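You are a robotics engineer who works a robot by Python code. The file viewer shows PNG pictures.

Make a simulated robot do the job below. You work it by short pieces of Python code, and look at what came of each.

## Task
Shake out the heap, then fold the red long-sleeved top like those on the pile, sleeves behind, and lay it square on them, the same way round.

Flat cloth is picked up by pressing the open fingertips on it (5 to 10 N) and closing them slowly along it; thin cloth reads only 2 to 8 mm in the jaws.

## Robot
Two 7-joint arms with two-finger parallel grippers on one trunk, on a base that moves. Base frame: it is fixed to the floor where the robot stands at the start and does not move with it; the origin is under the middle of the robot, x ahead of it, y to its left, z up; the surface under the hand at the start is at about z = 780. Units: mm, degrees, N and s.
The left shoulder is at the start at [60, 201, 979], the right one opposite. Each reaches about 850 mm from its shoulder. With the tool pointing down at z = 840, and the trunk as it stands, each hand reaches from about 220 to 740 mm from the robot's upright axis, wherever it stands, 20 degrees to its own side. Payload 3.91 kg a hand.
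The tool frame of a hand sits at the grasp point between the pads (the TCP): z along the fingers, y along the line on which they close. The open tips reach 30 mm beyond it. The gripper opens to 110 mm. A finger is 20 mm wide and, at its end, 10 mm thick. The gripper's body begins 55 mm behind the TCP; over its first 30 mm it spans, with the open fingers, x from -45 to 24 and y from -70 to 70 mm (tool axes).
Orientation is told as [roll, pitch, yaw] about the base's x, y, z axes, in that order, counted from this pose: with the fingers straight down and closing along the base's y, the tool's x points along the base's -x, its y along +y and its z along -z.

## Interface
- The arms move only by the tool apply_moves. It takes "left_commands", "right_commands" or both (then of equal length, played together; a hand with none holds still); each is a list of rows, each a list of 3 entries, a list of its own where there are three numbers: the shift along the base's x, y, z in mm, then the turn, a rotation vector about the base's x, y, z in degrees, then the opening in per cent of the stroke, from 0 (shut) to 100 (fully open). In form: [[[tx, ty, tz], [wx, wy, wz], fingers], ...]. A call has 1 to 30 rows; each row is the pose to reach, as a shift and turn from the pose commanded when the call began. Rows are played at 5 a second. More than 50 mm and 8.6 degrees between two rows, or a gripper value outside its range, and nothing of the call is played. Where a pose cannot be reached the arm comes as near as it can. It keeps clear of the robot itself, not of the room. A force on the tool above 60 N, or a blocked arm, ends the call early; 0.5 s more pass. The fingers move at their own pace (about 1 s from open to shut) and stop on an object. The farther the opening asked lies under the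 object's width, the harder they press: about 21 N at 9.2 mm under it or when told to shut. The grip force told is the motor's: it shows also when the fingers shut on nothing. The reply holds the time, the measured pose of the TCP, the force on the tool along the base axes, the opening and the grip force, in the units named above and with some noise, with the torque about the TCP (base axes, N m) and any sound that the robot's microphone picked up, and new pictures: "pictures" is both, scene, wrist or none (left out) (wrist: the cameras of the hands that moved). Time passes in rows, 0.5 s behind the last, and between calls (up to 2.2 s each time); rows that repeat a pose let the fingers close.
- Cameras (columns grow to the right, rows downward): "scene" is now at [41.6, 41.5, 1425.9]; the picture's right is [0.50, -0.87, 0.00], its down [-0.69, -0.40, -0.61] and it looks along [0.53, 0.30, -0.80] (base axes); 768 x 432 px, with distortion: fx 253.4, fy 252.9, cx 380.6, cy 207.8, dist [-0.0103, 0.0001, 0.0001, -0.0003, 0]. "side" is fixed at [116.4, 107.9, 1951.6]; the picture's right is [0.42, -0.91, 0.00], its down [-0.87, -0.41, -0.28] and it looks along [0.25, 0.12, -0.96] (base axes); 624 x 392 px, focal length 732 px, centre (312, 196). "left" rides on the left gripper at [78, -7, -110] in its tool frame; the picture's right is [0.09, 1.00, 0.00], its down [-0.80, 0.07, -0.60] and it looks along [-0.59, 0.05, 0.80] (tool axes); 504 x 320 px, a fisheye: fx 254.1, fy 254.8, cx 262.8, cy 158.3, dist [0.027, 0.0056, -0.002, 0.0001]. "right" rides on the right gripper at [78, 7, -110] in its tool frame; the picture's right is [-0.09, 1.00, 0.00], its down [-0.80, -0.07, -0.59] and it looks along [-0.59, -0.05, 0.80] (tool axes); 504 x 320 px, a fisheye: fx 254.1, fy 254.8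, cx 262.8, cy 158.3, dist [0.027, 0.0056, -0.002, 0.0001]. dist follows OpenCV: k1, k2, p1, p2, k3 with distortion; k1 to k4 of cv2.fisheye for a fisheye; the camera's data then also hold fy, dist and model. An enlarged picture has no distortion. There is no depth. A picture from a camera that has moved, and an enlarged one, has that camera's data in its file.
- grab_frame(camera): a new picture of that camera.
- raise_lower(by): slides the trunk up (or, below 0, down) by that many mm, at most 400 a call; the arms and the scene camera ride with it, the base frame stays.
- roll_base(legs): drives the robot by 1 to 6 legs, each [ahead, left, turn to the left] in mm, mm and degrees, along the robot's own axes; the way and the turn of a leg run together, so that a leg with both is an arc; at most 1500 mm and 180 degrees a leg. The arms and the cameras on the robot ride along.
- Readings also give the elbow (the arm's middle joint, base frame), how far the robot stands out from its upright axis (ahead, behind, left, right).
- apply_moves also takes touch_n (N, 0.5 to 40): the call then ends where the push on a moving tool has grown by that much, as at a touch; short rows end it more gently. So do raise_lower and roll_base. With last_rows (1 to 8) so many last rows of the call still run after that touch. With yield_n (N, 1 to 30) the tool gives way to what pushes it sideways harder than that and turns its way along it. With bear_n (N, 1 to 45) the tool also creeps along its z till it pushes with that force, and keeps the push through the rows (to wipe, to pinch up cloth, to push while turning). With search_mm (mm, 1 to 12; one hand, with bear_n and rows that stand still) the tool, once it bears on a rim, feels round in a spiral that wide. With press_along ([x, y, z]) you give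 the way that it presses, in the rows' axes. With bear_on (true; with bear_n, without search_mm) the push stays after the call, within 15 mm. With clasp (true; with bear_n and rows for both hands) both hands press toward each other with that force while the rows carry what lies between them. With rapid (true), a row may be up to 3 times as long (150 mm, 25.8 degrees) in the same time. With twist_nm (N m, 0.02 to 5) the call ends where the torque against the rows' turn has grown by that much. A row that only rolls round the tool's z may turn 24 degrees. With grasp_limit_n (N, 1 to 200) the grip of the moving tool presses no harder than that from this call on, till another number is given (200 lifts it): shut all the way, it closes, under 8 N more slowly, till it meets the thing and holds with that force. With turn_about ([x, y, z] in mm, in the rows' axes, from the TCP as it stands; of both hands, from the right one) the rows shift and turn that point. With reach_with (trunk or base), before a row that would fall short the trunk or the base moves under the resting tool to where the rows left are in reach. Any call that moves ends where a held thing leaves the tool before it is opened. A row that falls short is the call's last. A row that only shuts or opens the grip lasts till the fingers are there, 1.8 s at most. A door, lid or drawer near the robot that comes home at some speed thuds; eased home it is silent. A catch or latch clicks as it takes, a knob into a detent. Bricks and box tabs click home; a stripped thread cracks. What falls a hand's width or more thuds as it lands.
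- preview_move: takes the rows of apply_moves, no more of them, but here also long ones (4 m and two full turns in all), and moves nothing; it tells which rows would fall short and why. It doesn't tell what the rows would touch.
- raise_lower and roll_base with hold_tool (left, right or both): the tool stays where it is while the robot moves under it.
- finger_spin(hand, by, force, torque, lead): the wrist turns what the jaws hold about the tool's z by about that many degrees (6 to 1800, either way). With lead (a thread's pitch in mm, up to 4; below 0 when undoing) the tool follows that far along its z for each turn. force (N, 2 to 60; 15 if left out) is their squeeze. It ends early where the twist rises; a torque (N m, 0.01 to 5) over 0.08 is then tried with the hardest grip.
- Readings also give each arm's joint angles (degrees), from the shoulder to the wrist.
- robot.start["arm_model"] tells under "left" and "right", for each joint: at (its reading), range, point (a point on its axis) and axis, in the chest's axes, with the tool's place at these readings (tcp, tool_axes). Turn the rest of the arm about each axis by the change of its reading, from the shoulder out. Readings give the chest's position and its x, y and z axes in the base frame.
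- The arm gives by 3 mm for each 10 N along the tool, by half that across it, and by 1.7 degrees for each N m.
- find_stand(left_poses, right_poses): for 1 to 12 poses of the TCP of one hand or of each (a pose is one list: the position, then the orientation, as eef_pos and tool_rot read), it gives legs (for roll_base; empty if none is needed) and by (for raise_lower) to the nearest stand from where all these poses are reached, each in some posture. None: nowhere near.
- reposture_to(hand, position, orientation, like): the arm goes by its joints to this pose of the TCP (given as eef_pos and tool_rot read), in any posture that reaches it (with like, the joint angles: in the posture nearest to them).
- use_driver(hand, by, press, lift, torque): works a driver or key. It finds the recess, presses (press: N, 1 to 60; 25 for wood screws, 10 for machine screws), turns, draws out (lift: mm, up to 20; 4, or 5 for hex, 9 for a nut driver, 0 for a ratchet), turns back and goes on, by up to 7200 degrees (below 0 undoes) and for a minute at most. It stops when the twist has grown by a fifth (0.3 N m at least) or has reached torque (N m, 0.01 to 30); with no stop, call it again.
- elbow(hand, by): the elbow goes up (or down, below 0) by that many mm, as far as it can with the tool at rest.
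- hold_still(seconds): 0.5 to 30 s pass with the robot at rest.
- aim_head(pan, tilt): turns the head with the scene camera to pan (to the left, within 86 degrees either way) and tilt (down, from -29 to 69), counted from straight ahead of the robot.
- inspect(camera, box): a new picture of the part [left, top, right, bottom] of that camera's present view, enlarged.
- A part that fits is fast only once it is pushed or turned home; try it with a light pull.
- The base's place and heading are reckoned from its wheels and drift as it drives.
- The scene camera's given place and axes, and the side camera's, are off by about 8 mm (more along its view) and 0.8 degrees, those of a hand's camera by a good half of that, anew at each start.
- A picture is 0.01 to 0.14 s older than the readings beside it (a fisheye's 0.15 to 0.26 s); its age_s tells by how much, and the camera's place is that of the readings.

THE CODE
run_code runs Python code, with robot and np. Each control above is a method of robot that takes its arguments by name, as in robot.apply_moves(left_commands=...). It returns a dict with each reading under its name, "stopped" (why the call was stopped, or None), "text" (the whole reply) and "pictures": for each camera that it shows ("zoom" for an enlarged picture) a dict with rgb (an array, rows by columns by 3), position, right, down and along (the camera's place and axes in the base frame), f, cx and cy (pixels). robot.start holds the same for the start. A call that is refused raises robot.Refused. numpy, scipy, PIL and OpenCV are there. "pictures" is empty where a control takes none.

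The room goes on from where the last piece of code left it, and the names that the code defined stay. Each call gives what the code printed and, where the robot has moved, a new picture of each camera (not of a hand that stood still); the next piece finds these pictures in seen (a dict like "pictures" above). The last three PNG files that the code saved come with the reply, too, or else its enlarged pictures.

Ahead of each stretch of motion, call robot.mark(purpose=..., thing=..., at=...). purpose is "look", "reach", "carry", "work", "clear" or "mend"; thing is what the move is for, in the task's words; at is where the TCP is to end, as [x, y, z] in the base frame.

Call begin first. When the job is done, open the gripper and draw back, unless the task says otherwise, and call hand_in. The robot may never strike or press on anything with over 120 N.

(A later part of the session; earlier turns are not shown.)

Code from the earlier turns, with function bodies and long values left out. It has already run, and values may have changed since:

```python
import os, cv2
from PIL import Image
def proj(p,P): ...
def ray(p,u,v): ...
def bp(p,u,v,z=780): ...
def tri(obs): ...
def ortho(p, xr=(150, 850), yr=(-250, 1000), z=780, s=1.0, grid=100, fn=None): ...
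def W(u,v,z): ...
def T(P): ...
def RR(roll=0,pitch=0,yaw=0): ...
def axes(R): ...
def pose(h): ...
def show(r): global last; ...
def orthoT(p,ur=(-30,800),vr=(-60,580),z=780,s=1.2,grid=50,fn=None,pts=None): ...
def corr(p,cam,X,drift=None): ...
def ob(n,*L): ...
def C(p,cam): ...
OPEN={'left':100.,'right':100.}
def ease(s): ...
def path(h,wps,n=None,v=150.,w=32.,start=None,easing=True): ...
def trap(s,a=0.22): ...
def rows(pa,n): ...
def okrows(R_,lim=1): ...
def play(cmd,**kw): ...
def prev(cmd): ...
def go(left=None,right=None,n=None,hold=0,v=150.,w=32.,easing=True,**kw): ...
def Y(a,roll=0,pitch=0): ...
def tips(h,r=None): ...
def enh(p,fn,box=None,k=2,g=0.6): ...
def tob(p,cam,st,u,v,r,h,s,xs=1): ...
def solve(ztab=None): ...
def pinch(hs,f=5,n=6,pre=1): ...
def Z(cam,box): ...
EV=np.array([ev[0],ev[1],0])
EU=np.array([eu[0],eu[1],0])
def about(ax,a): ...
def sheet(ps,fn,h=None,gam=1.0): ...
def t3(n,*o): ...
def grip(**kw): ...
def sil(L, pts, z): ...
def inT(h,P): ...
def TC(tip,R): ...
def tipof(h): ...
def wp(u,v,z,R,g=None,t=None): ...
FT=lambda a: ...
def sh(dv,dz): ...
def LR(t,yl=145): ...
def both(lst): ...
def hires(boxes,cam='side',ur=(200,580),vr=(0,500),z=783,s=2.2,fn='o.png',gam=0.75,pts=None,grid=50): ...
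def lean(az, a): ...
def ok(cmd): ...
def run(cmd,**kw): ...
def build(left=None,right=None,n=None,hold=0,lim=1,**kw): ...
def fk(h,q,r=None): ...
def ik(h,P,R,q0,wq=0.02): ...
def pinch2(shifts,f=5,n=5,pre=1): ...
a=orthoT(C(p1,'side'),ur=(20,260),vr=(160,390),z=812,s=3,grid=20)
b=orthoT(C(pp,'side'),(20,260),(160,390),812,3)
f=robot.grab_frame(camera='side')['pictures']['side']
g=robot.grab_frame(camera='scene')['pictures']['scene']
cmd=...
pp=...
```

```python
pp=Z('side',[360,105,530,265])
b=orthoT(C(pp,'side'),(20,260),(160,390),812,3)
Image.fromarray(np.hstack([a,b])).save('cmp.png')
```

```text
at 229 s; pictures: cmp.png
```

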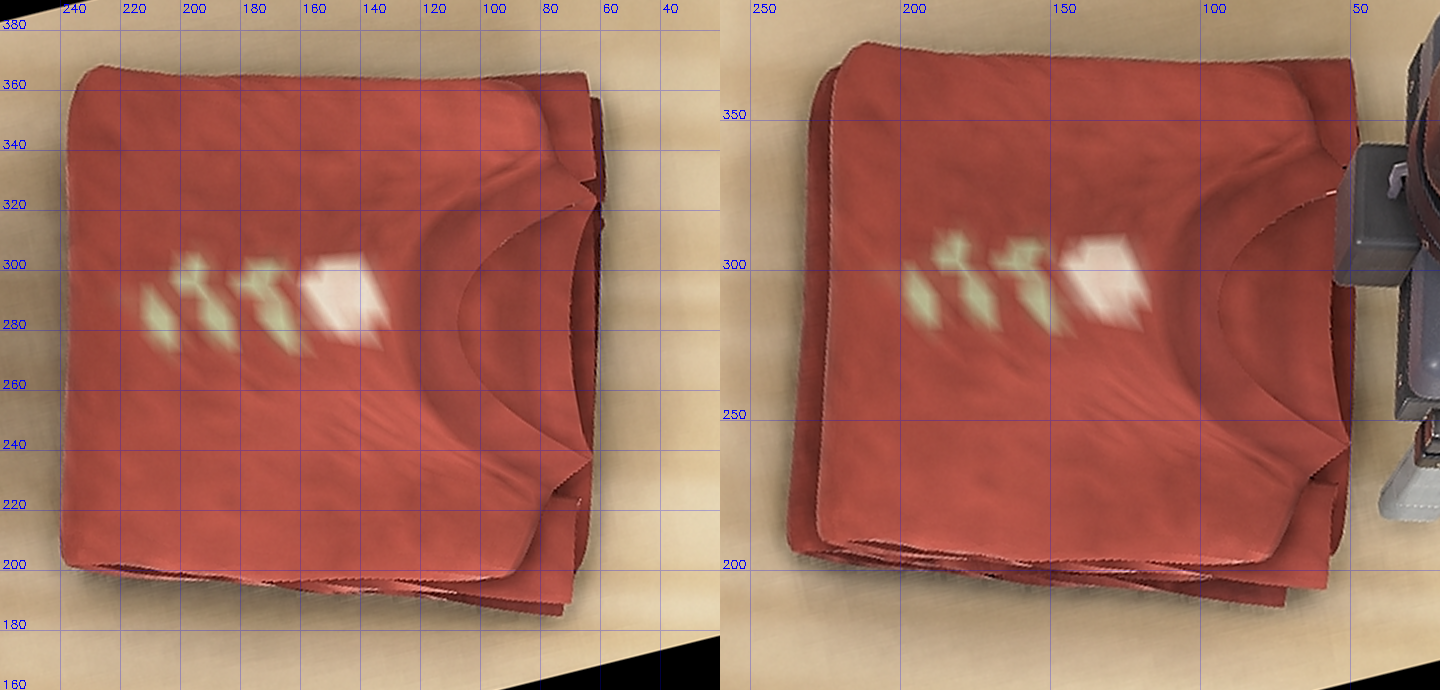

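```python
robot.mark(purpose='mend',thing='upper top of the pile (push it back square)',at=list(W(52,276,829)))
cmd=build(right=[wp(37,280,799,Y(87.5),100,1),wp(52.5,275.5,799,Y(87.5),100,2.5)],n=8)
r=run(cmd)
print(T(tipof('right')))
pp=Z('side',[360,105,530,265])
b=orthoT(C(pp,'side'),(20,260),(160,390),812,3)
Image.fromarray(np.hstack([a,b])).save('cmp.png')
```

```text
t 230.9 stopped None
left [391.4 367.  930.6] T [469.2 200.5 930.6] rot [-0.1, 0.0, 16.0] w 27.3 g 0.0 F [0.0, 0.1, 0.4] q [-10.0, 27.0, 5.4, 100.9, -25.3, 60.0, 34.0] elb [131.0, 451.0, 1292.0]
right [545.4 -26.9 829.1] T [ 53.  275.8 829.1] rot [-0.2, -0.1, 98.5] w 99.9 g 0.1 F [0.6, -1.4, 0.5] q [-6.5, 42.7, -19.4, 87.9, -9.0, 48.3, -89.2] elb [311.0, -66.0, 1242.0]
base [-23.7, 130.2, 11.0] chest [-19.6, 136.0, 999.2]
["right joints allow a turn about the tool's z of: [310.0, -110.0]"]
[ 53.  275.9 799.1]
at 231 s; pictures: scene, right, side, cmp.png
```

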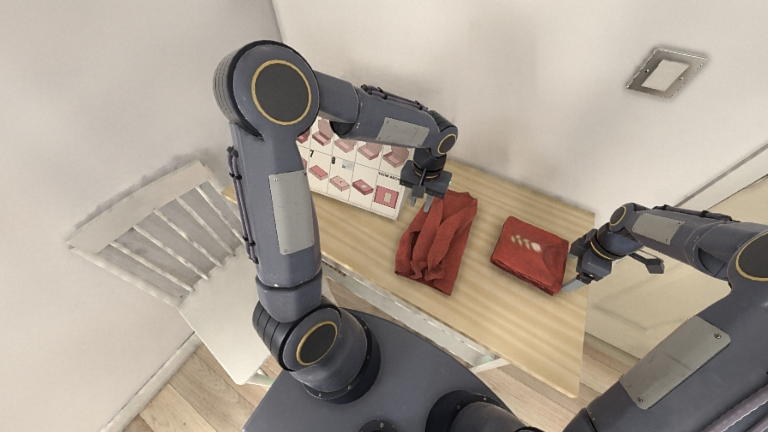

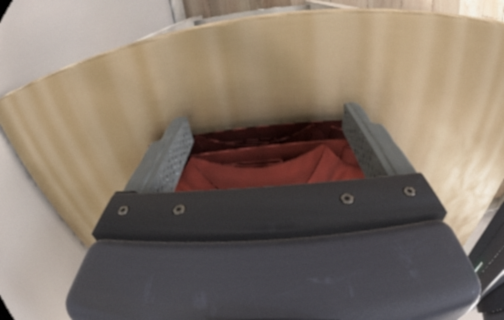

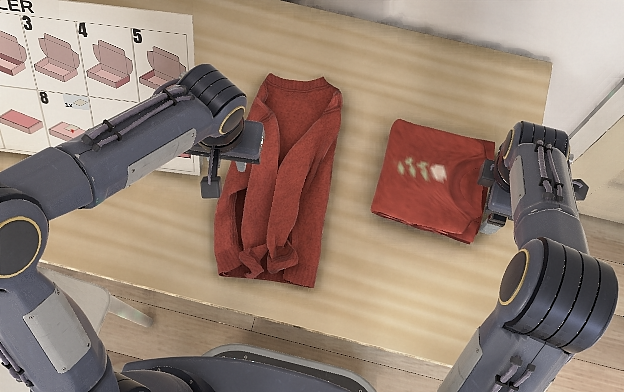

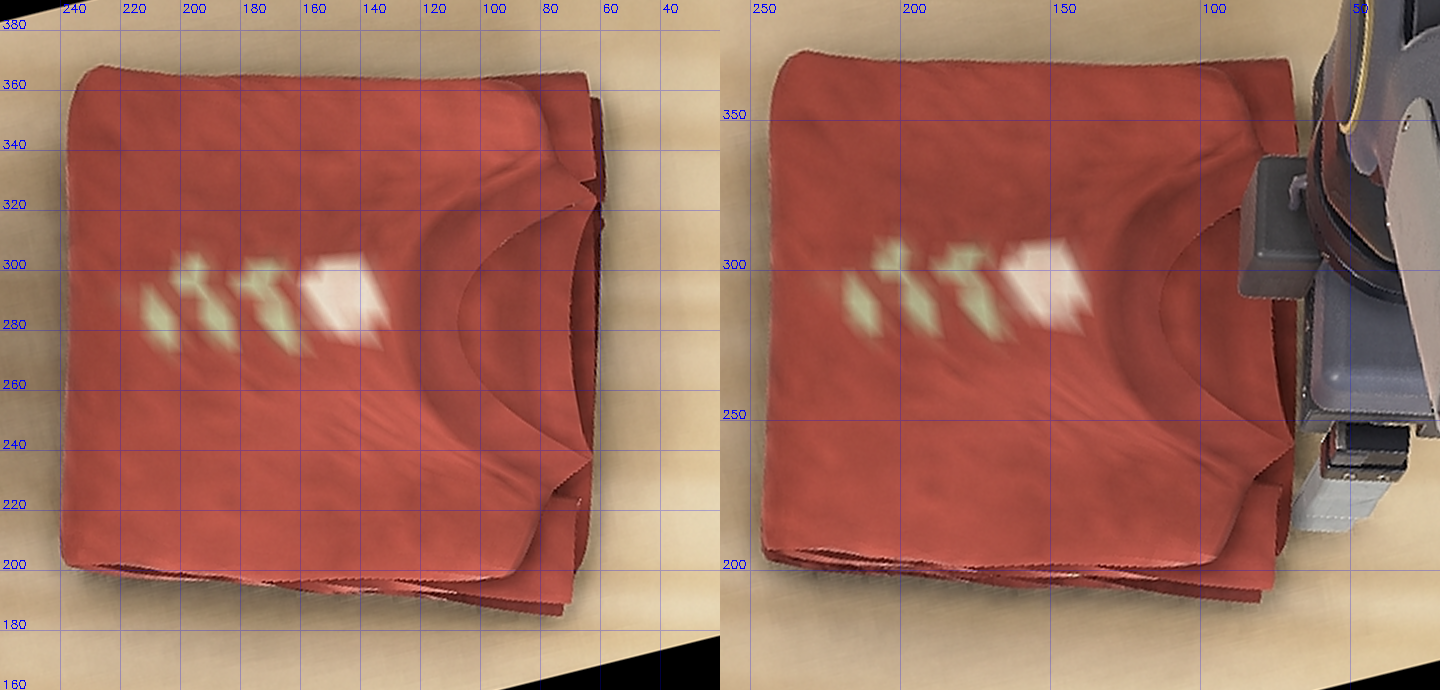

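```python
s1=Z('scene',[385,180,495,305])
s2=Z('side',[205,215,335,300])
s3=Z('side',[240,60,360,140])
s4=Z('scene',[388,245,462,302])
sheet([s1,s4],'sc.png',gam=0.7)
sheet([s2,s3],'sd.png',gam=0.7)
print(s1['rgb'].shape,s4['rgb'].shape,s2['rgb'].shape)
```

```text
(435, 768, 3) (435, 768, 3) (392, 624, 3)
at 231 s; pictures: sc.png, sd.png
```

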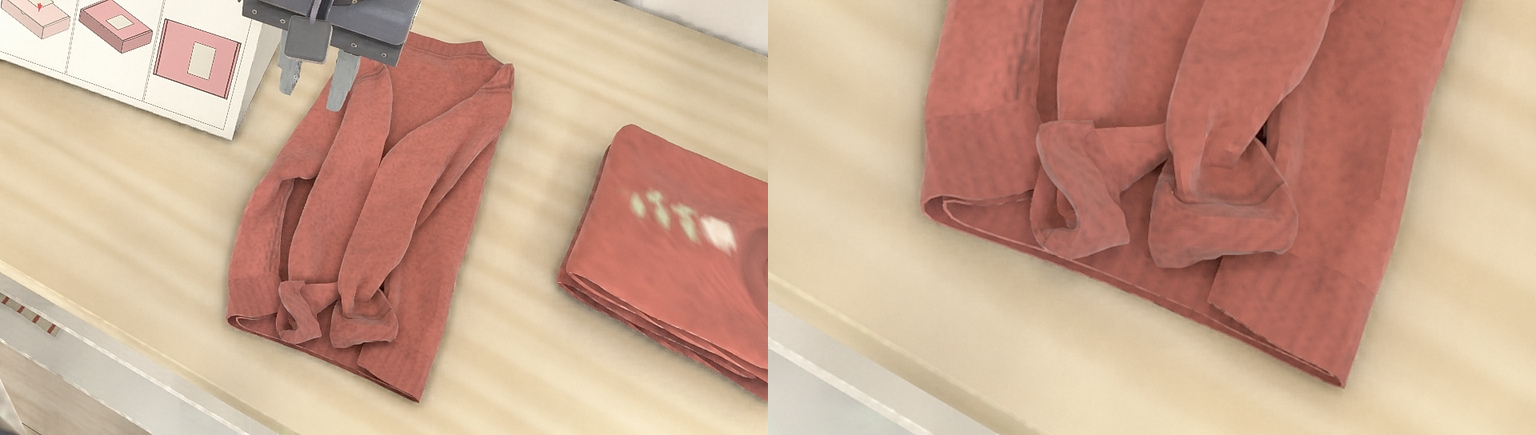

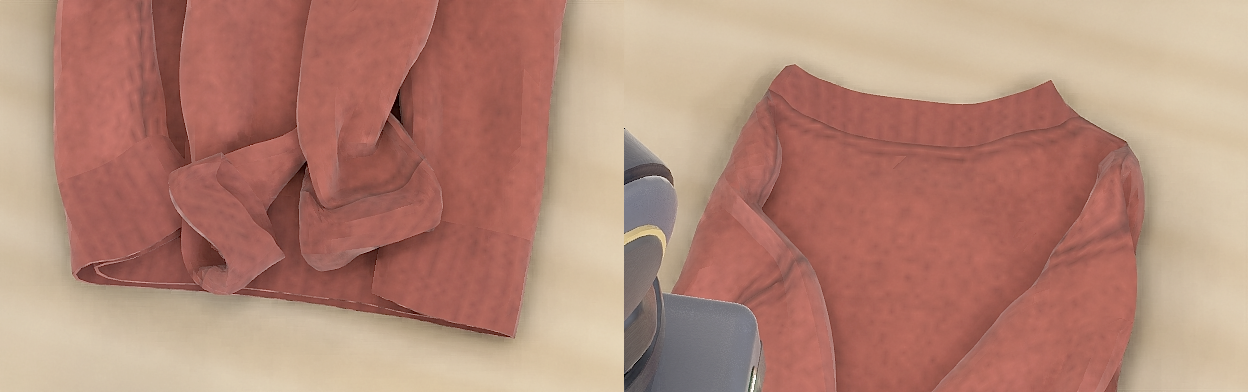

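```python
A=C(s2,'side');B=C(s4,'scene');A3=C(s3,'side');B1=C(s1,'scene')
t3('Lcuff top',(A,221,153),(B,324,122))
t3('Lcuff tip',(A,284,256),(B,360,243))
t3('Lcuff left',(A,170,175),(B,271,125))
t3('Lcuff near',(A,228,294),(B,305,259))
t3('Rcuff right',(A,441,215),(B,529,228))
t3('Rcuff near',(A,322,270),(B,398,267))
t3('hem R',(A,514,337),(B,575,387))
t3('flap',(A,374,291),(B,441,303))
t3('hem L',(A,73,273),(B,156,205))
t3('collar R',(A3,1051-624,80),(B1,482,41))
t3('sh R',(A3,1127-624,146),(B1,511,64))
for n,(x,y) in dict(cl=(793,64),cr=(1051,80),seamL=(772,92),shR=(1127,145),neckR=(1073,113)).items(): print(n,T(bp(A3,x-624,y,784)))
```

```text
Lcuff top [417.5  99.6 810. ] [0.2 0.2]
Lcuff tip [389.   72.9 792.6] [0.2 0.2]
Lcuff left [432.4  87.2 814. ] [0.2 0.2]
Lcuff near [402.7  53.7 803.6] [0.5 0.5]
Rcuff right [339.5  96.2 815. ] [1.1 1.1]
Rcuff near [374.4  70.9 794.5] [0.5 0.5]
hem R [305.5  66.  785.5] [0.4 0.4]
flap [356.1  69.4 787.6] [0. 0.]
hem L [457.7  49.5 793.1] [0.9 0.9]
collar R [377.1 430.  785.9] [0.3 0.3]
sh R [344.2 407.7 794.5] [0.6 0.6]
cl [468.4 414.8 784. ]
cr [377.6 430.9 784. ]
seamL [472.8 402.4 784. ]
shR [345.5 412.9 784. ]
neckR [367.  420.4 784. ]
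at 231 s; pictures: none, as the robot has not moved
```

```python
def handpts(h):
    sy=-7 if h=='left' else 7
    pts={}
    pts['body']=np.array([[x,y,z] for x in np.linspace(-45,24,4) for y in np.linspace(-70,70,8) for z in (-55,-85)])
    pts['cyl']=np.array([[48*np.cos(t),48*np.sin(t),z] for t in np.linspace(0,2*np.pi,16,endpoint=False) for z in np.linspace(-100,-250,6)])
    c=np.array([78,sy,-110.]); al=np.array([-0.59,0.05*(1 if h=='left' else -1),0.8]); dn=np.array([-0.8,0.07*(1 if h=='left' else -1),-0.6]); rt=np.cross(dn,al)
    pts['cam']=np.array([c+a_*al+d_*dn+r_*rt for a_ in (0,-28) for d_ in (-17,17) for r_ in (-17,17)])
    return pts
z1=Z('side',[160,50,300,210]); z2=Z('scene',[385,110,475,220])
ims=[]
for p,cam in ((z1,'side'),(z2,'scene')):
    c=C(p,cam); im=p['rgb'].copy(); P0,R0=pose('left')
    for k,col in (('body',(0,255,0)),('cyl',(0,255,255)),('cam',(255,255,0))):
        for q in handpts('left')[k]:
            x,y=proj(c,P0+axes(R0)@q)[:2]; cv2.circle(im,(int(x),int(y)),2,col,-1)
    for s in np.linspace(0,1,10):
        x,y=proj(c,W(537+17*s,205+152*s,781+259*s))[:2]; cv2.circle(im,(int(x),int(y)),2,(255,0,0),-1)
    ims.append(dict(rgb=im))
sheet(ims,'hm.png')
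```

```text
Traceback (most recent call last):
  File "code100", line 16, in <module>
    x,y=proj(c,P0+axes(R0)@q)[:2]; cv2.circle(im,(int(x),int(y)),2,col,-1)
                  ~~~~^^^^
  File "code8", line 12, in axes
    def axes(R): return R.as_matrix()@R0
                        ~~~~~~~~~~~~~^~~
ValueError: matmul: Input operand 1 does not have enough dimensions (has 0, gufunc core with signature (n?,k),(k,m?)->(n?,m?) requires 1)
at 231 s; pictures: 346_zoom.png, 347_zoom.png
```

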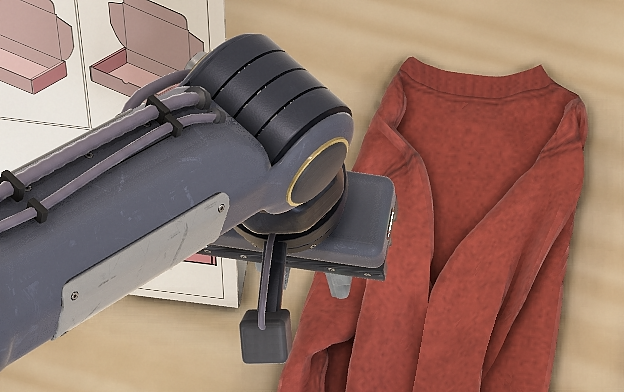

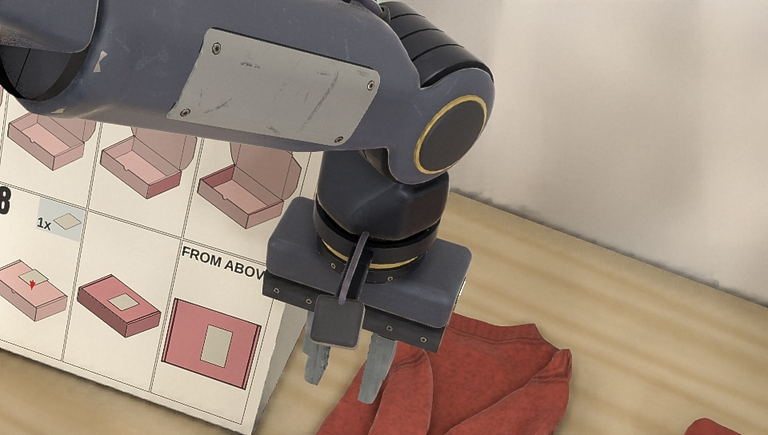

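```python
R0=np.diag([-1.,1.,-1.])
print(T(tipof('left')),T(tipof('right')))
def overlay():
    ims=[]
    for p,cam in ((z1,'side'),(z2,'scene')):
        c=C(p,cam); im=p['rgb'].copy(); pp_,rr_=pose('left')
        for k,col in (('body',(0,255,0)),('cyl',(0,255,255)),('cam',(255,255,0))):
            for q in handpts('left')[k]:
                x,y=proj(c,pp_+axes(rr_)@q)[:2]; cv2.circle(im,(int(x),int(y)),2,col,-1)
        for s in np.linspace(0,1,10):
            x,y=proj(c,W(537+17*s,205+152*s,781+259*s))[:2]; cv2.circle(im,(int(x),int(y)),2,(255,0,0),-1)
        ims.append(dict(rgb=im))
    sheet(ims,'hm.png')
overlay()
```

```text
[469.1 200.5 900.6] [ 53.  275.9 799.1]
at 231 s; pictures: hm.png
```

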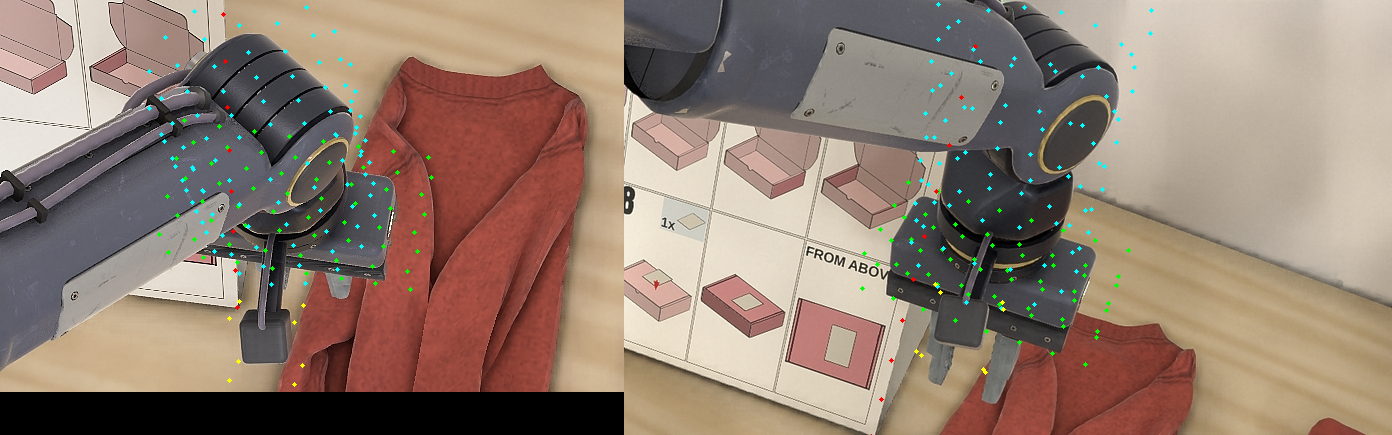

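```python
def vrows(h,wps):
    p_,r_=pose(h)
    return [[[float(x) for x in (w_[0]-p_)],[float(x) for x in (w_[1]*r_.inv()).as_rotvec(degrees=True)],float(w_[2]/1.1)] for w_ in wps]
def vprev(left=None,right=None):
    cmd={}
    if left: cmd['left_commands']=vrows('left',left)
    if right: cmd['right_commands']=vrows('right',right)
    print(robot.preview_move(**cmd)['text'])
SK=4.5
def RL(f=0,l=11): return lean(SK,f)*lean(90+SK,l)*Y(-90+SK)
def RRt(f=0,l=16): return lean(SK,f)*lean(90+SK,l)*Y(90+SK)
for ll,lr in ((11,11),(11,14),(11,17),(11,20)):
    print(ll,lr)
    Lw=[wp(430,140,870,Y(8),50),wp(386,88,822,Y(10),59),wp(386,88,790,Y(10),59),wp(400,150,850,Y(-10),50),wp(440,280,850,Y(-50),40),wp(464,395,830,RL(0,ll),34),wp(465,402,784,RL(0,ll),34)]
    Rw=[wp(44,276,820,Y(88),90),wp(150,330,860,RRt(0,6),60),wp(250,380,860,RRt(0,10),34),wp(300,400,850,RRt(0,lr),34),wp(320,400,840,RRt(0,lr),34),wp(345,405,830,RRt(0,lr),34),wp(352,406,785,RRt(0,lr),34)]
    for (dv,z,f) in ((-30,850,0),(-90,905,0),(-164,930,5),(-240,905,10),(-300,850,15),(-325,805,20)):
        Lw.append(wp(465+dv*0.08,402+dv,z,RL(f,ll),0)); Rw.append(wp(352+dv*0.08,406+dv,z,RRt(f,lr),0))
    vprev(Lw,Rw)
```

```text
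11 11
every row is in reach
11 14
every row is in reach
11 17
every row is in reach
11 20
every row is in reach
at 231 s; pictures: scene, side
```

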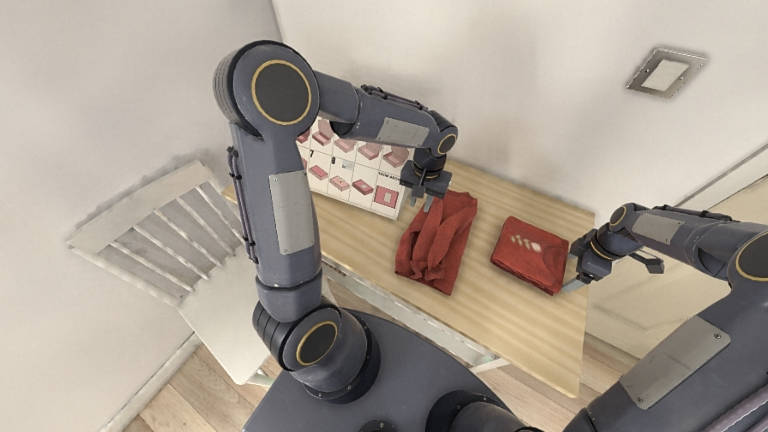

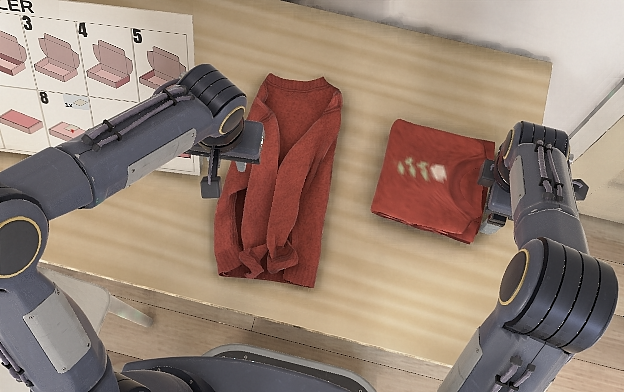

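```python
robot.mark(purpose='reach',thing='red top: cuffs (left hand) and right shoulder (right hand)',at=list(W(386,88,852)))
cmd=build(left=[wp(420,125,868,Y(8),50),wp(386,88,822,Y(10),59)],
          right=[wp(46,277,818,Y(88),96),wp(70,292,858,Y(89),80),wp(230,375,866,RRt(0,9),45),wp(335,404,840,RRt(0,15),34)])
r=run(cmd)
print(T(tipof('left')),T(tipof('right')))
zl=Z('left',[140,60,390,250]); sheet([zl,Z('scene',[388,235,462,302])],'l.png',gam=0.7)
```

```text
t 234.1 stopped None
left [296.6 264.1 851.8] T [386.5  87.6 851.8] rot [0.1, -0.1, 21.0] w 57.6 g 0.1 F [-0.1, -0.1, 0.3] q [-25.8, 31.5, 3.4, 122.7, -31.2, 40.1, 65.2] elb [149.0, 402.0, 1297.0]
right [619.4 267.6 869.1] T [327.7 405.1 869.1] rot [0.6, -14.9, 105.6] w 34.8 g 0.0 F [0.3, -0.5, 0.2] q [-17.6, 72.6, -6.7, 34.1, 1.8, 76.3, -79.3] elb [367.0, 65.0, 1128.0]
base [-23.7, 130.2, 11.0] chest [-19.4, 136.5, 999.3]
["left joints allow a turn about the tool's z of: [270.0, -190.0]", "right joints allow a turn about the tool's z of: [260.0, -100.0]"]
[386.5  87.7 821.8] [335.4 404.2 840.1]
at 234 s; pictures: scene, right, left, side, l.png
```

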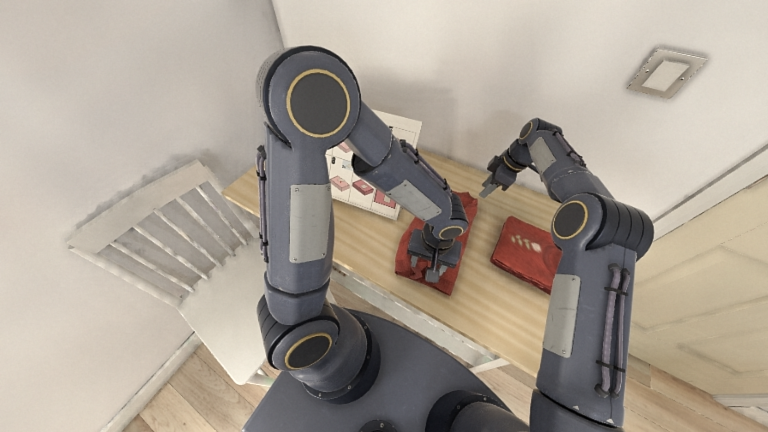

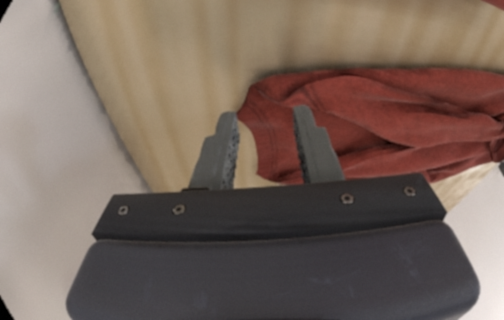

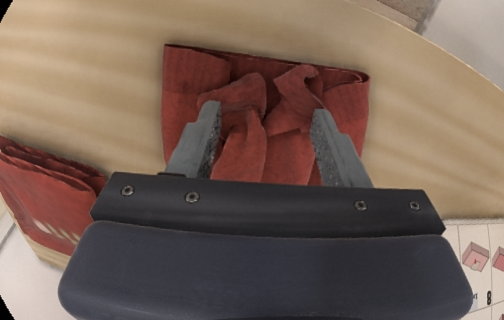

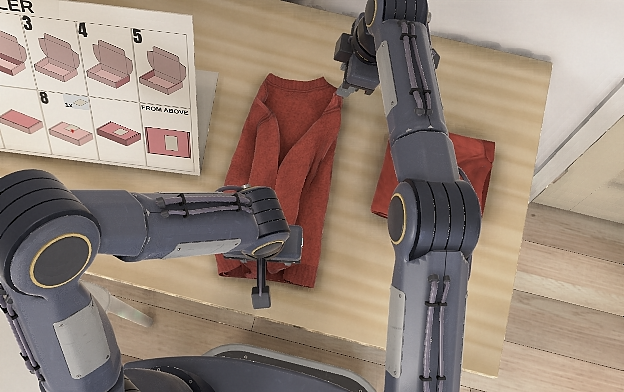

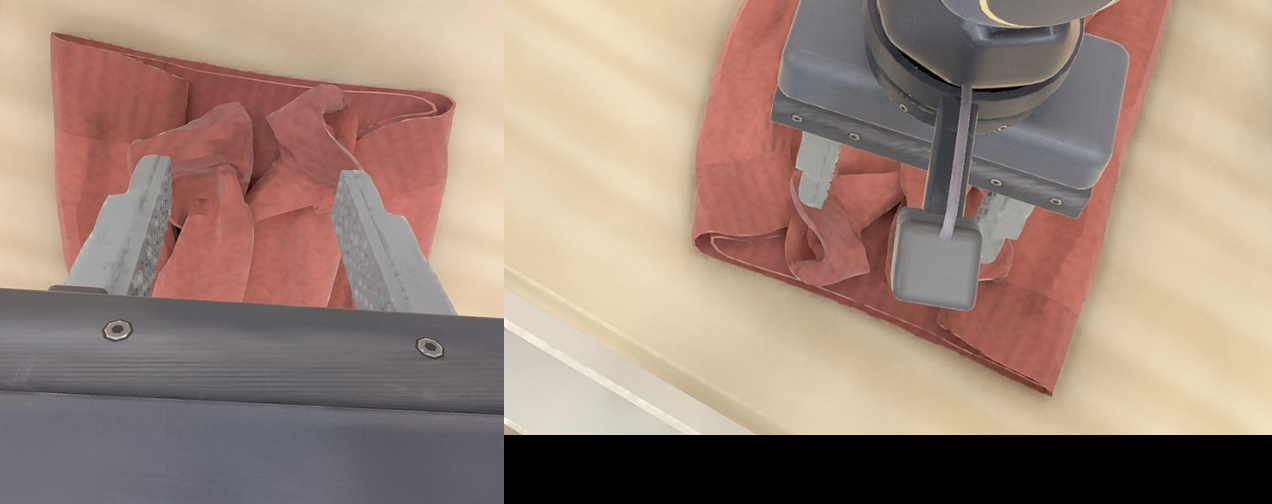

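```python
robot.mark(purpose='work',thing='red top: press the cuffs flat',at=list(W(383,92,818)))
cmd=build(left=[wp(383,92,782,Y(10),56)],n=8,easing=False)
r=run(cmd,touch_n=7)
print(T(tipof('left')))
zl=Z('left',[140,60,390,250]); sheet([zl,Z('scene',[388,235,462,302])],'l.png',gam=0.7)
```

```text
t 236.4 stopped stopped in row 8 (left hand): the force on the tool changed by as much as was asked; the commanded pose now lies on the row's line, as far along as the tool got
left [300.8 261.8 819.2] T [383.4  91.3 819.2] rot [0.3, -0.1, 21.5] w 47.1 g 0.5 F [-0.3, 0.5, 4.2] q [-26.6, 37.4, 0.5, 122.5, -34.0, 34.4, 68.0] elb [177.0, 386.0, 1283.0]
right [619.4 267.3 869.1] T [327.5 405.  869.1] rot [0.5, -14.9, 105.7] w 34.8 g 0.0 F [-0.1, -0.6, 0.2] q [-17.6, 72.6, -6.7, 34.2, 1.8, 76.3, -79.4] elb [367.0, 65.0, 1128.0]
base [-23.7, 130.2, 11.0] chest [-19.5, 136.4, 999.3]
["left joints allow a turn about the tool's z of: [270.0, -190.0]", "stopped in row 8 (left hand): the force on the tool changed by as much as was asked; the commanded pose now lies on the row's line, as far along as the tool got"]
[383.6  91.3 789.2]
at 236 s; pictures: scene, left, side, l.png
```

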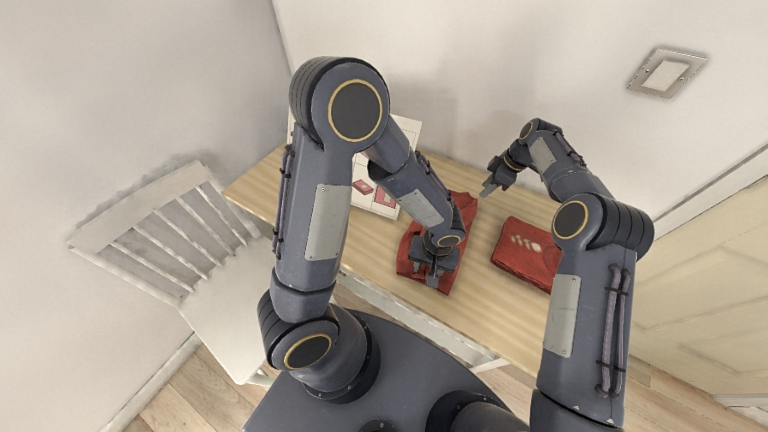

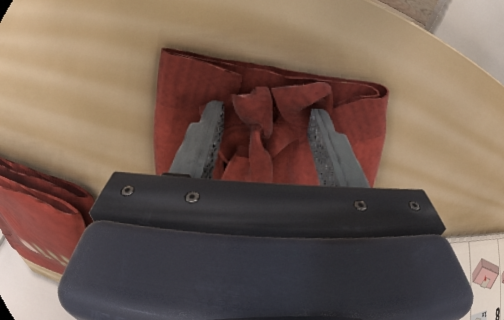

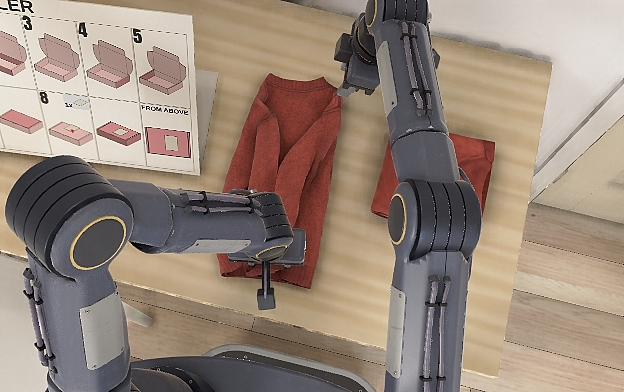

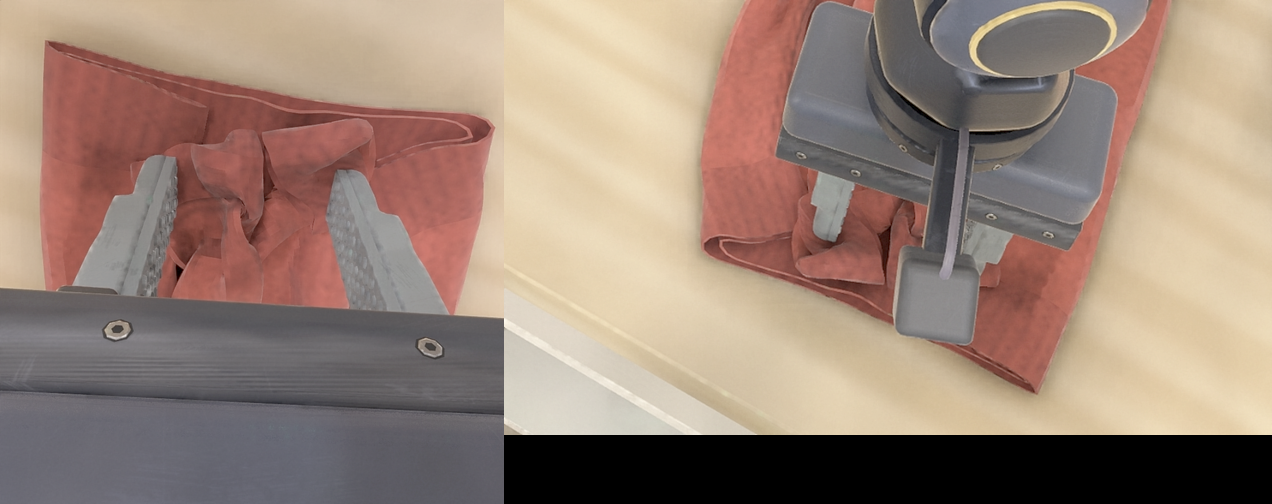

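```python
robot.mark(purpose='clear',thing='red top: cuffs',at=list(W(386,100,865)))
cmd=build(left=[wp(383,92,810,Y(10),56),wp(386,104,836,Y(8),52)])
r=run(cmd)
print(T(tipof('left')))
zl=Z('left',[140,40,390,230]); zs=Z('scene',[388,235,462,302]); sheet([zl,zs],'l.png',gam=0.7)
```

```text
t 237.4 stopped None
left [312.3 267.7 864.8] T [387.  103.7 864.8] rot [-0.3, 0.1, 19.0] w 51.9 g 0.1 F [-0.3, -0.1, 0.0] q [-23.7, 30.7, 4.7, 119.3, -29.4, 43.5, 59.7] elb [147.0, 409.0, 1296.0]
right [619.5 267.4 869.3] T [327.5 405.1 869.3] rot [0.5, -14.9, 105.7] w 34.8 g 0.2 F [-0.1, -0.3, 0.3] q [-17.6, 72.5, -6.7, 34.2, 1.8, 76.3, -79.4] elb [367.0, 65.0, 1128.0]
base [-23.7, 130.2, 11.0] chest [-19.4, 136.6, 999.3]
["left joints allow a turn about the tool's z of: [260.0, -200.0]"]
[386.8 103.7 834.8]
at 237 s; pictures: scene, left, side, l.png
```

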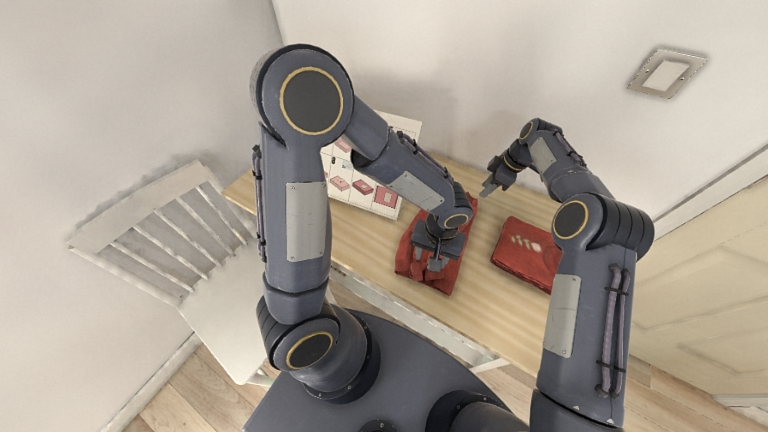

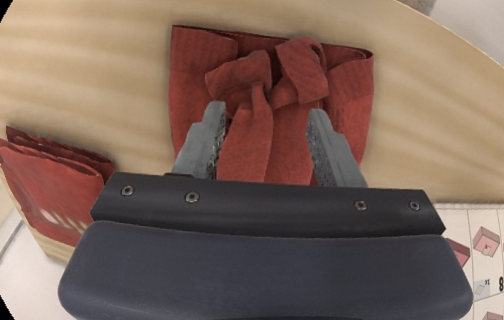

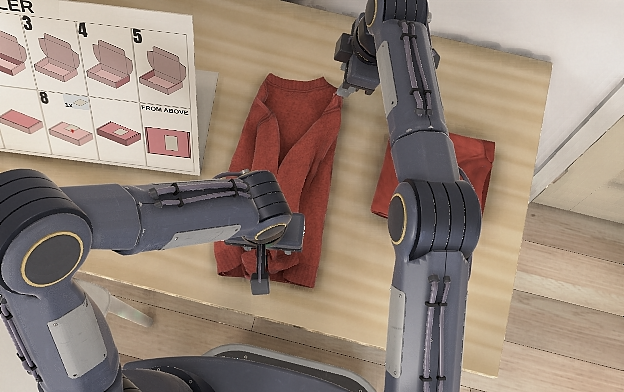

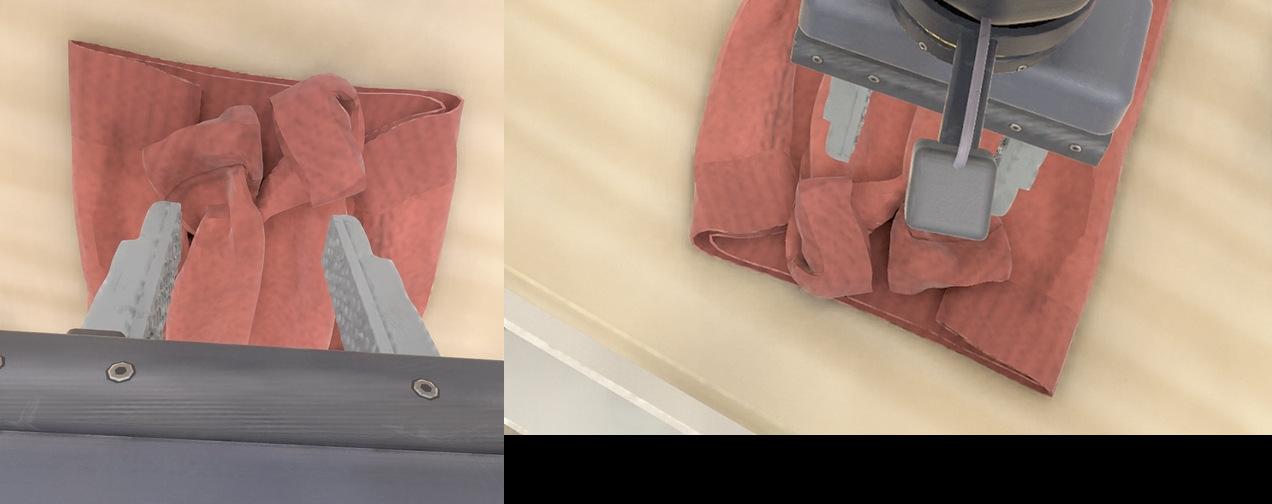

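```python
zl=Z('left',[195,25,345,125]); zs=Z('scene',[402,255,448,292]); zd=Z('side',[225,230,315,290])
def big(p,k): return dict(rgb=cv2.resize(p['rgb'],None,fx=k,fy=k,interpolation=cv2.INTER_CUBIC))
sheet([big(zl,1.5),zs],'l.png',gam=0.7); sheet([zd],'d.png',gam=0.7)
```

```text
at 237 s; pictures: l.png, d.png
```

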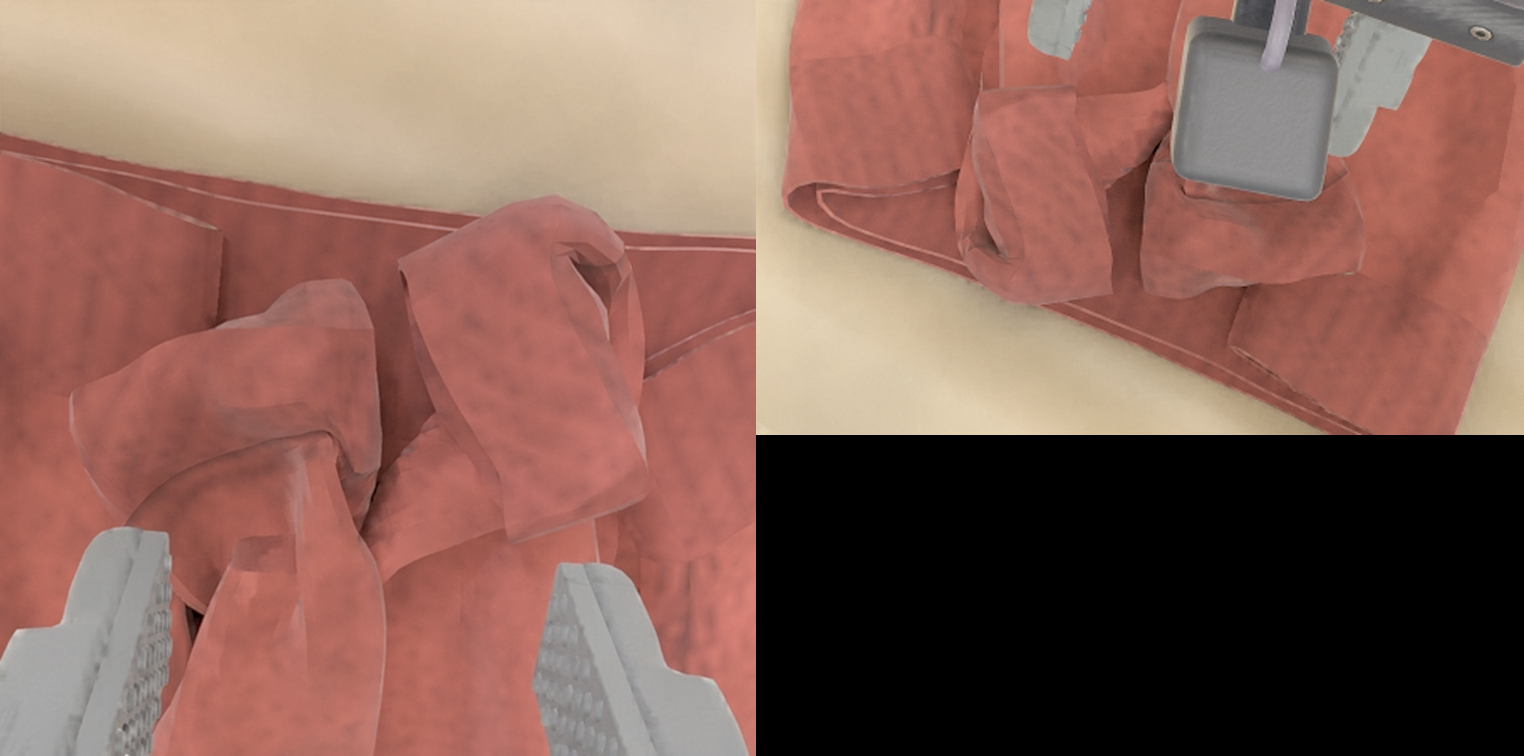

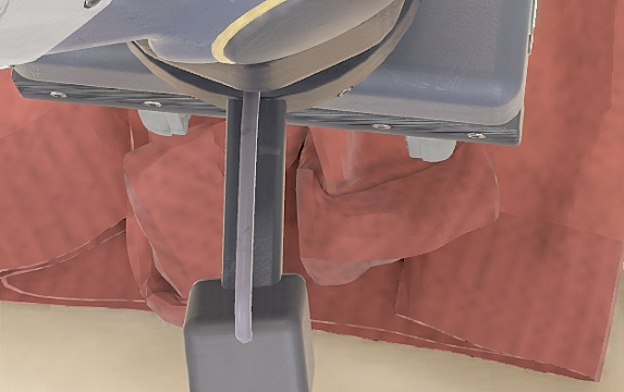

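```python
cl_=C(zl,'left'); cs_=C(zs,'scene'); cd_=C(zd,'side')
def L_(x,y): return (cl_,x/1.5,y/1.5)
def S_(x,y): return (cs_,x-756,y)
t3('L open near',L_(400,262),S_(1111,293))
t3('L open far',L_(510,541),S_(1076,87))
t3('L fold far',L_(646,492),S_(979,92))
t3('L fold near',L_(555,198),S_(1012,301))
t3('R right',L_(70,398),S_(1362,273))
t3('R near',L_(325,281),S_(1178,298))
t3('flap',L_(221,231),S_(1231,347))
t3('R right (side)',(cd_,498,215),S_(1362,273))
```

```text
L open near [385.1  67.8 789.6] [0.6 0.6]
L open far [410.4  98.5 812.6] [0.4 0.4]
L fold far [429.1  87.3 810.1] [0.2 0.2]
L fold near [403.7  52.9 795.8] [1.3 1.3]
R right [337.3 100.9 788.2] [0.2 0.2]
R near [372.8  71.8 795.3] [2. 2.]
flap [357.   70.4 787.3] [0.9 0.9]
R right (side) [337.9  97.5 796. ] [0.5 0.5]
at 237 s; pictures: none, as the robot has not moved
```

```python
robot.mark(purpose='reach',thing='red top: both shoulders',at=list(W(459,408,815)))
GL=RL(-4,11); GR=RRt(-4,14)
cmd=build(left=[wp(405,190,850,Y(-20),45),wp(440,320,848,lean(90,7)*Y(-62),38),wp(461,400,822,GL,35),wp(465,406,800,GL,35)],
          right=[wp(337,404,838,RRt(-1,15),35,1.2),wp(342,405,830,RRt(-3,14),35,1.2),wp(349,408,820,GR,35,0.8),wp(354,408,803,GR,35,0.3)])
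r=run(cmd)
print(T(tipof('left')),T(tipof('right')))
zl=Z('left',[170,40,370,200]); zr=Z('right',[170,40,370,200]); sheet([zl,zr],'l.png',gam=0.7)
```

```text
t 242.7 stopped None
left [597.3 397.1 829.4] T [459.1 408.3 829.4] rot [-4.3, 10.8, -75.3] w 35.0 g 0.0 F [0.2, -0.1, 0.5] q [-5.6, 74.6, 15.7, 34.1, -44.0, 86.6, -65.2] elb [316.0, 409.0, 1095.0]
right [621.6 287.  831.8] T [346.4 411.  831.8] rot [4.0, -14.1, 104.7] w 34.8 g 0.1 F [0.2, -0.5, 0.3] q [-17.1, 83.0, -6.5, 20.2, 1.8, 83.1, -77.6] elb [375.0, 89.0, 1072.1]
base [-23.7, 130.2, 11.0] chest [-18.6, 136.8, 999.3]
["left joints allow a turn about the tool's z of: [110.0, -250.0]", "right joints allow a turn about the tool's z of: [150.0, -100.0]"]
[464.5 405.7 800. ] [353.5 408.4 802.8]
at 243 s; pictures: scene, right, left, side, l.png
```

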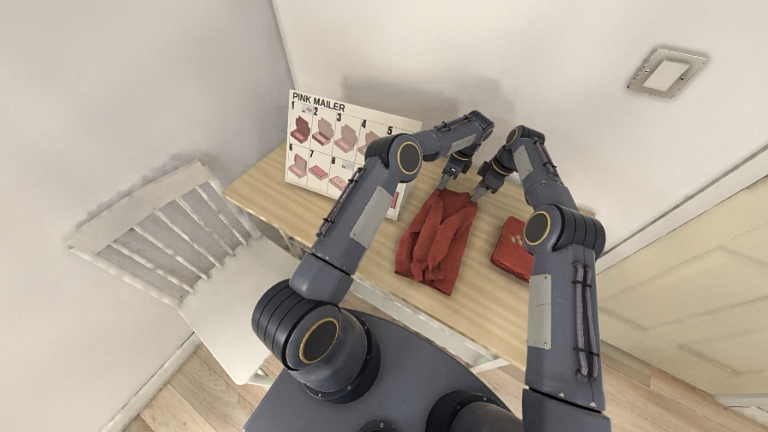

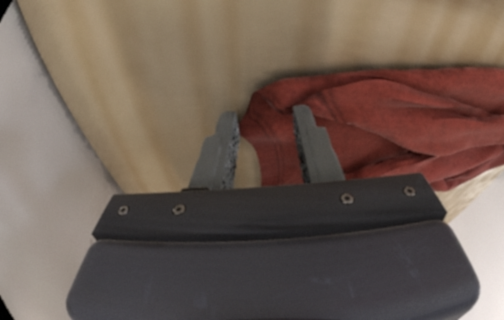

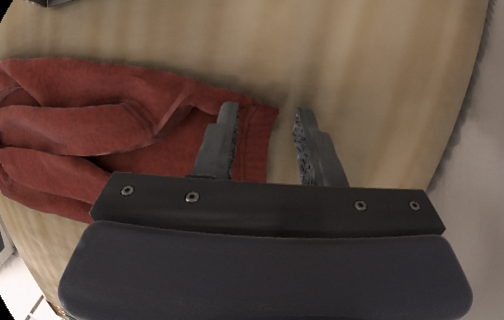

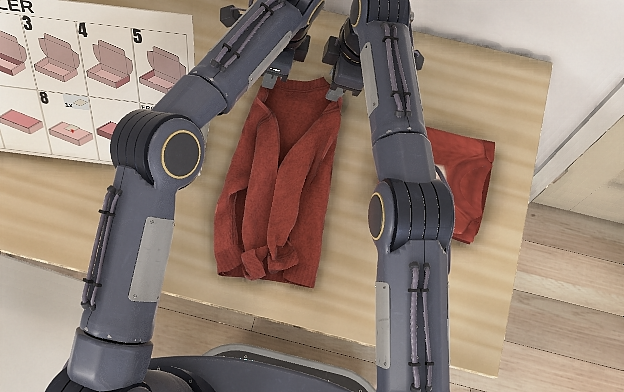

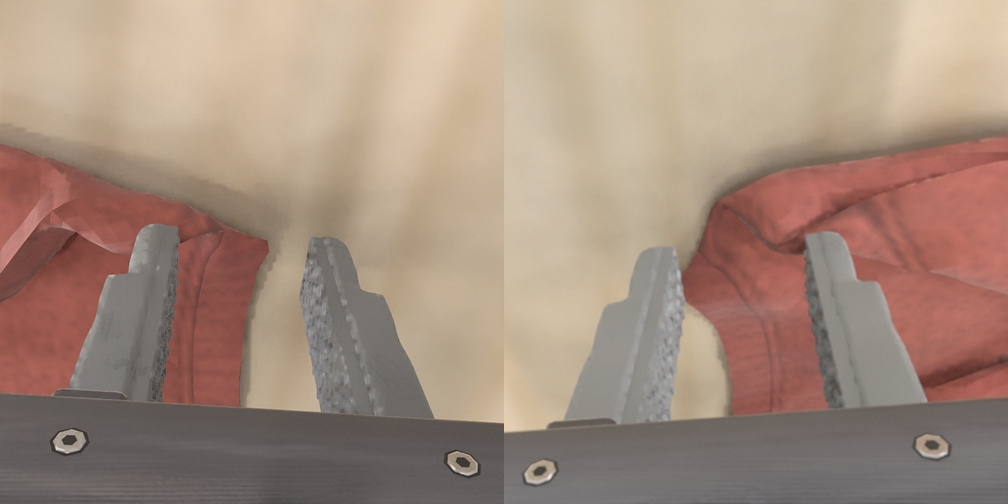

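```python
robot.mark(purpose='reach',thing='red top: pinch both shoulders',at=list(W(459,392,813)))
cmd=build(left=[wp(466,406,785,GL,35)],right=[wp(356,408,786,GR,35)],n=4)
r=run(cmd)
dv=-17*(np.cos(np.radians(SK))*EV+np.sin(np.radians(SK))*EU)
r=pinch2({'left':dv,'right':dv},f=5,n=5)
print(T(tipof('left')),T(tipof('right')))
zl=Z('left',[170,40,370,200]); zr=Z('right',[170,40,370,200]); sheet([zl,zr],'l.png',gam=0.7)
```

```text
t 244.0 stopped None
left [597.1 398.5 814.4] T [460.5 408.4 814.4] rot [-3.9, 11.0, -75.2] w 35.0 g 0.0 F [0.1, -0.1, 0.8] q [-5.1, 75.4, 15.3, 35.1, -44.3, 84.6, -64.6] elb [317.0, 410.0, 1089.0]
right [619.9 288.7 815.8] T [348.4 409.6 815.8] rot [4.0, -14.1, 104.7] w 34.5 g 0.0 F [0.4, -0.4, 2.6] q [-16.9, 83.9, -6.5, 21.2, 1.8, 81.1, -77.7] elb [376.0, 90.0, 1067.0]
base [-23.7, 130.2, 11.0] chest [-18.7, 136.7, 999.4]
["left joints allow a turn about the tool's z of: [110.0, -250.0]", "right joints allow a turn about the tool's z of: [150.0, -100.0]"]
t 246.2 stopped None
left [580.6 393.6 813.3] T [458.9 391.3 813.3] rot [-3.5, 11.2, -75.2] w 2.0 g 15.6 F [1.3, 0.0, 4.7] q [-4.5, 71.4, 15.0, 44.2, -44.4, 80.8, -60.8] elb [309.0, 420.0, 1109.0]
right [604.2 284.6 816.3] T [347.4 393.4 816.3] rot [4.2, -14.0, 104.6] w 2.0 g 11.9 F [1.2, 0.1, 4.6] q [-17.8, 78.5, -6.4, 32.7, 1.7, 75.3, -77.4] elb [372.0, 82.0, 1097.0]
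base [-23.7, 130.2, 11.0] chest [-19.0, 136.7, 999.3]
["left joints allow a turn about the tool's z of: [110.0, -250.0]", "right joints allow a turn about the tool's z of: [150.0, -100.0]"]
[464.5 389.1 783.9] [354.4 390.8 787.3]
at 246 s; pictures: scene, right, left, side, l.png
```

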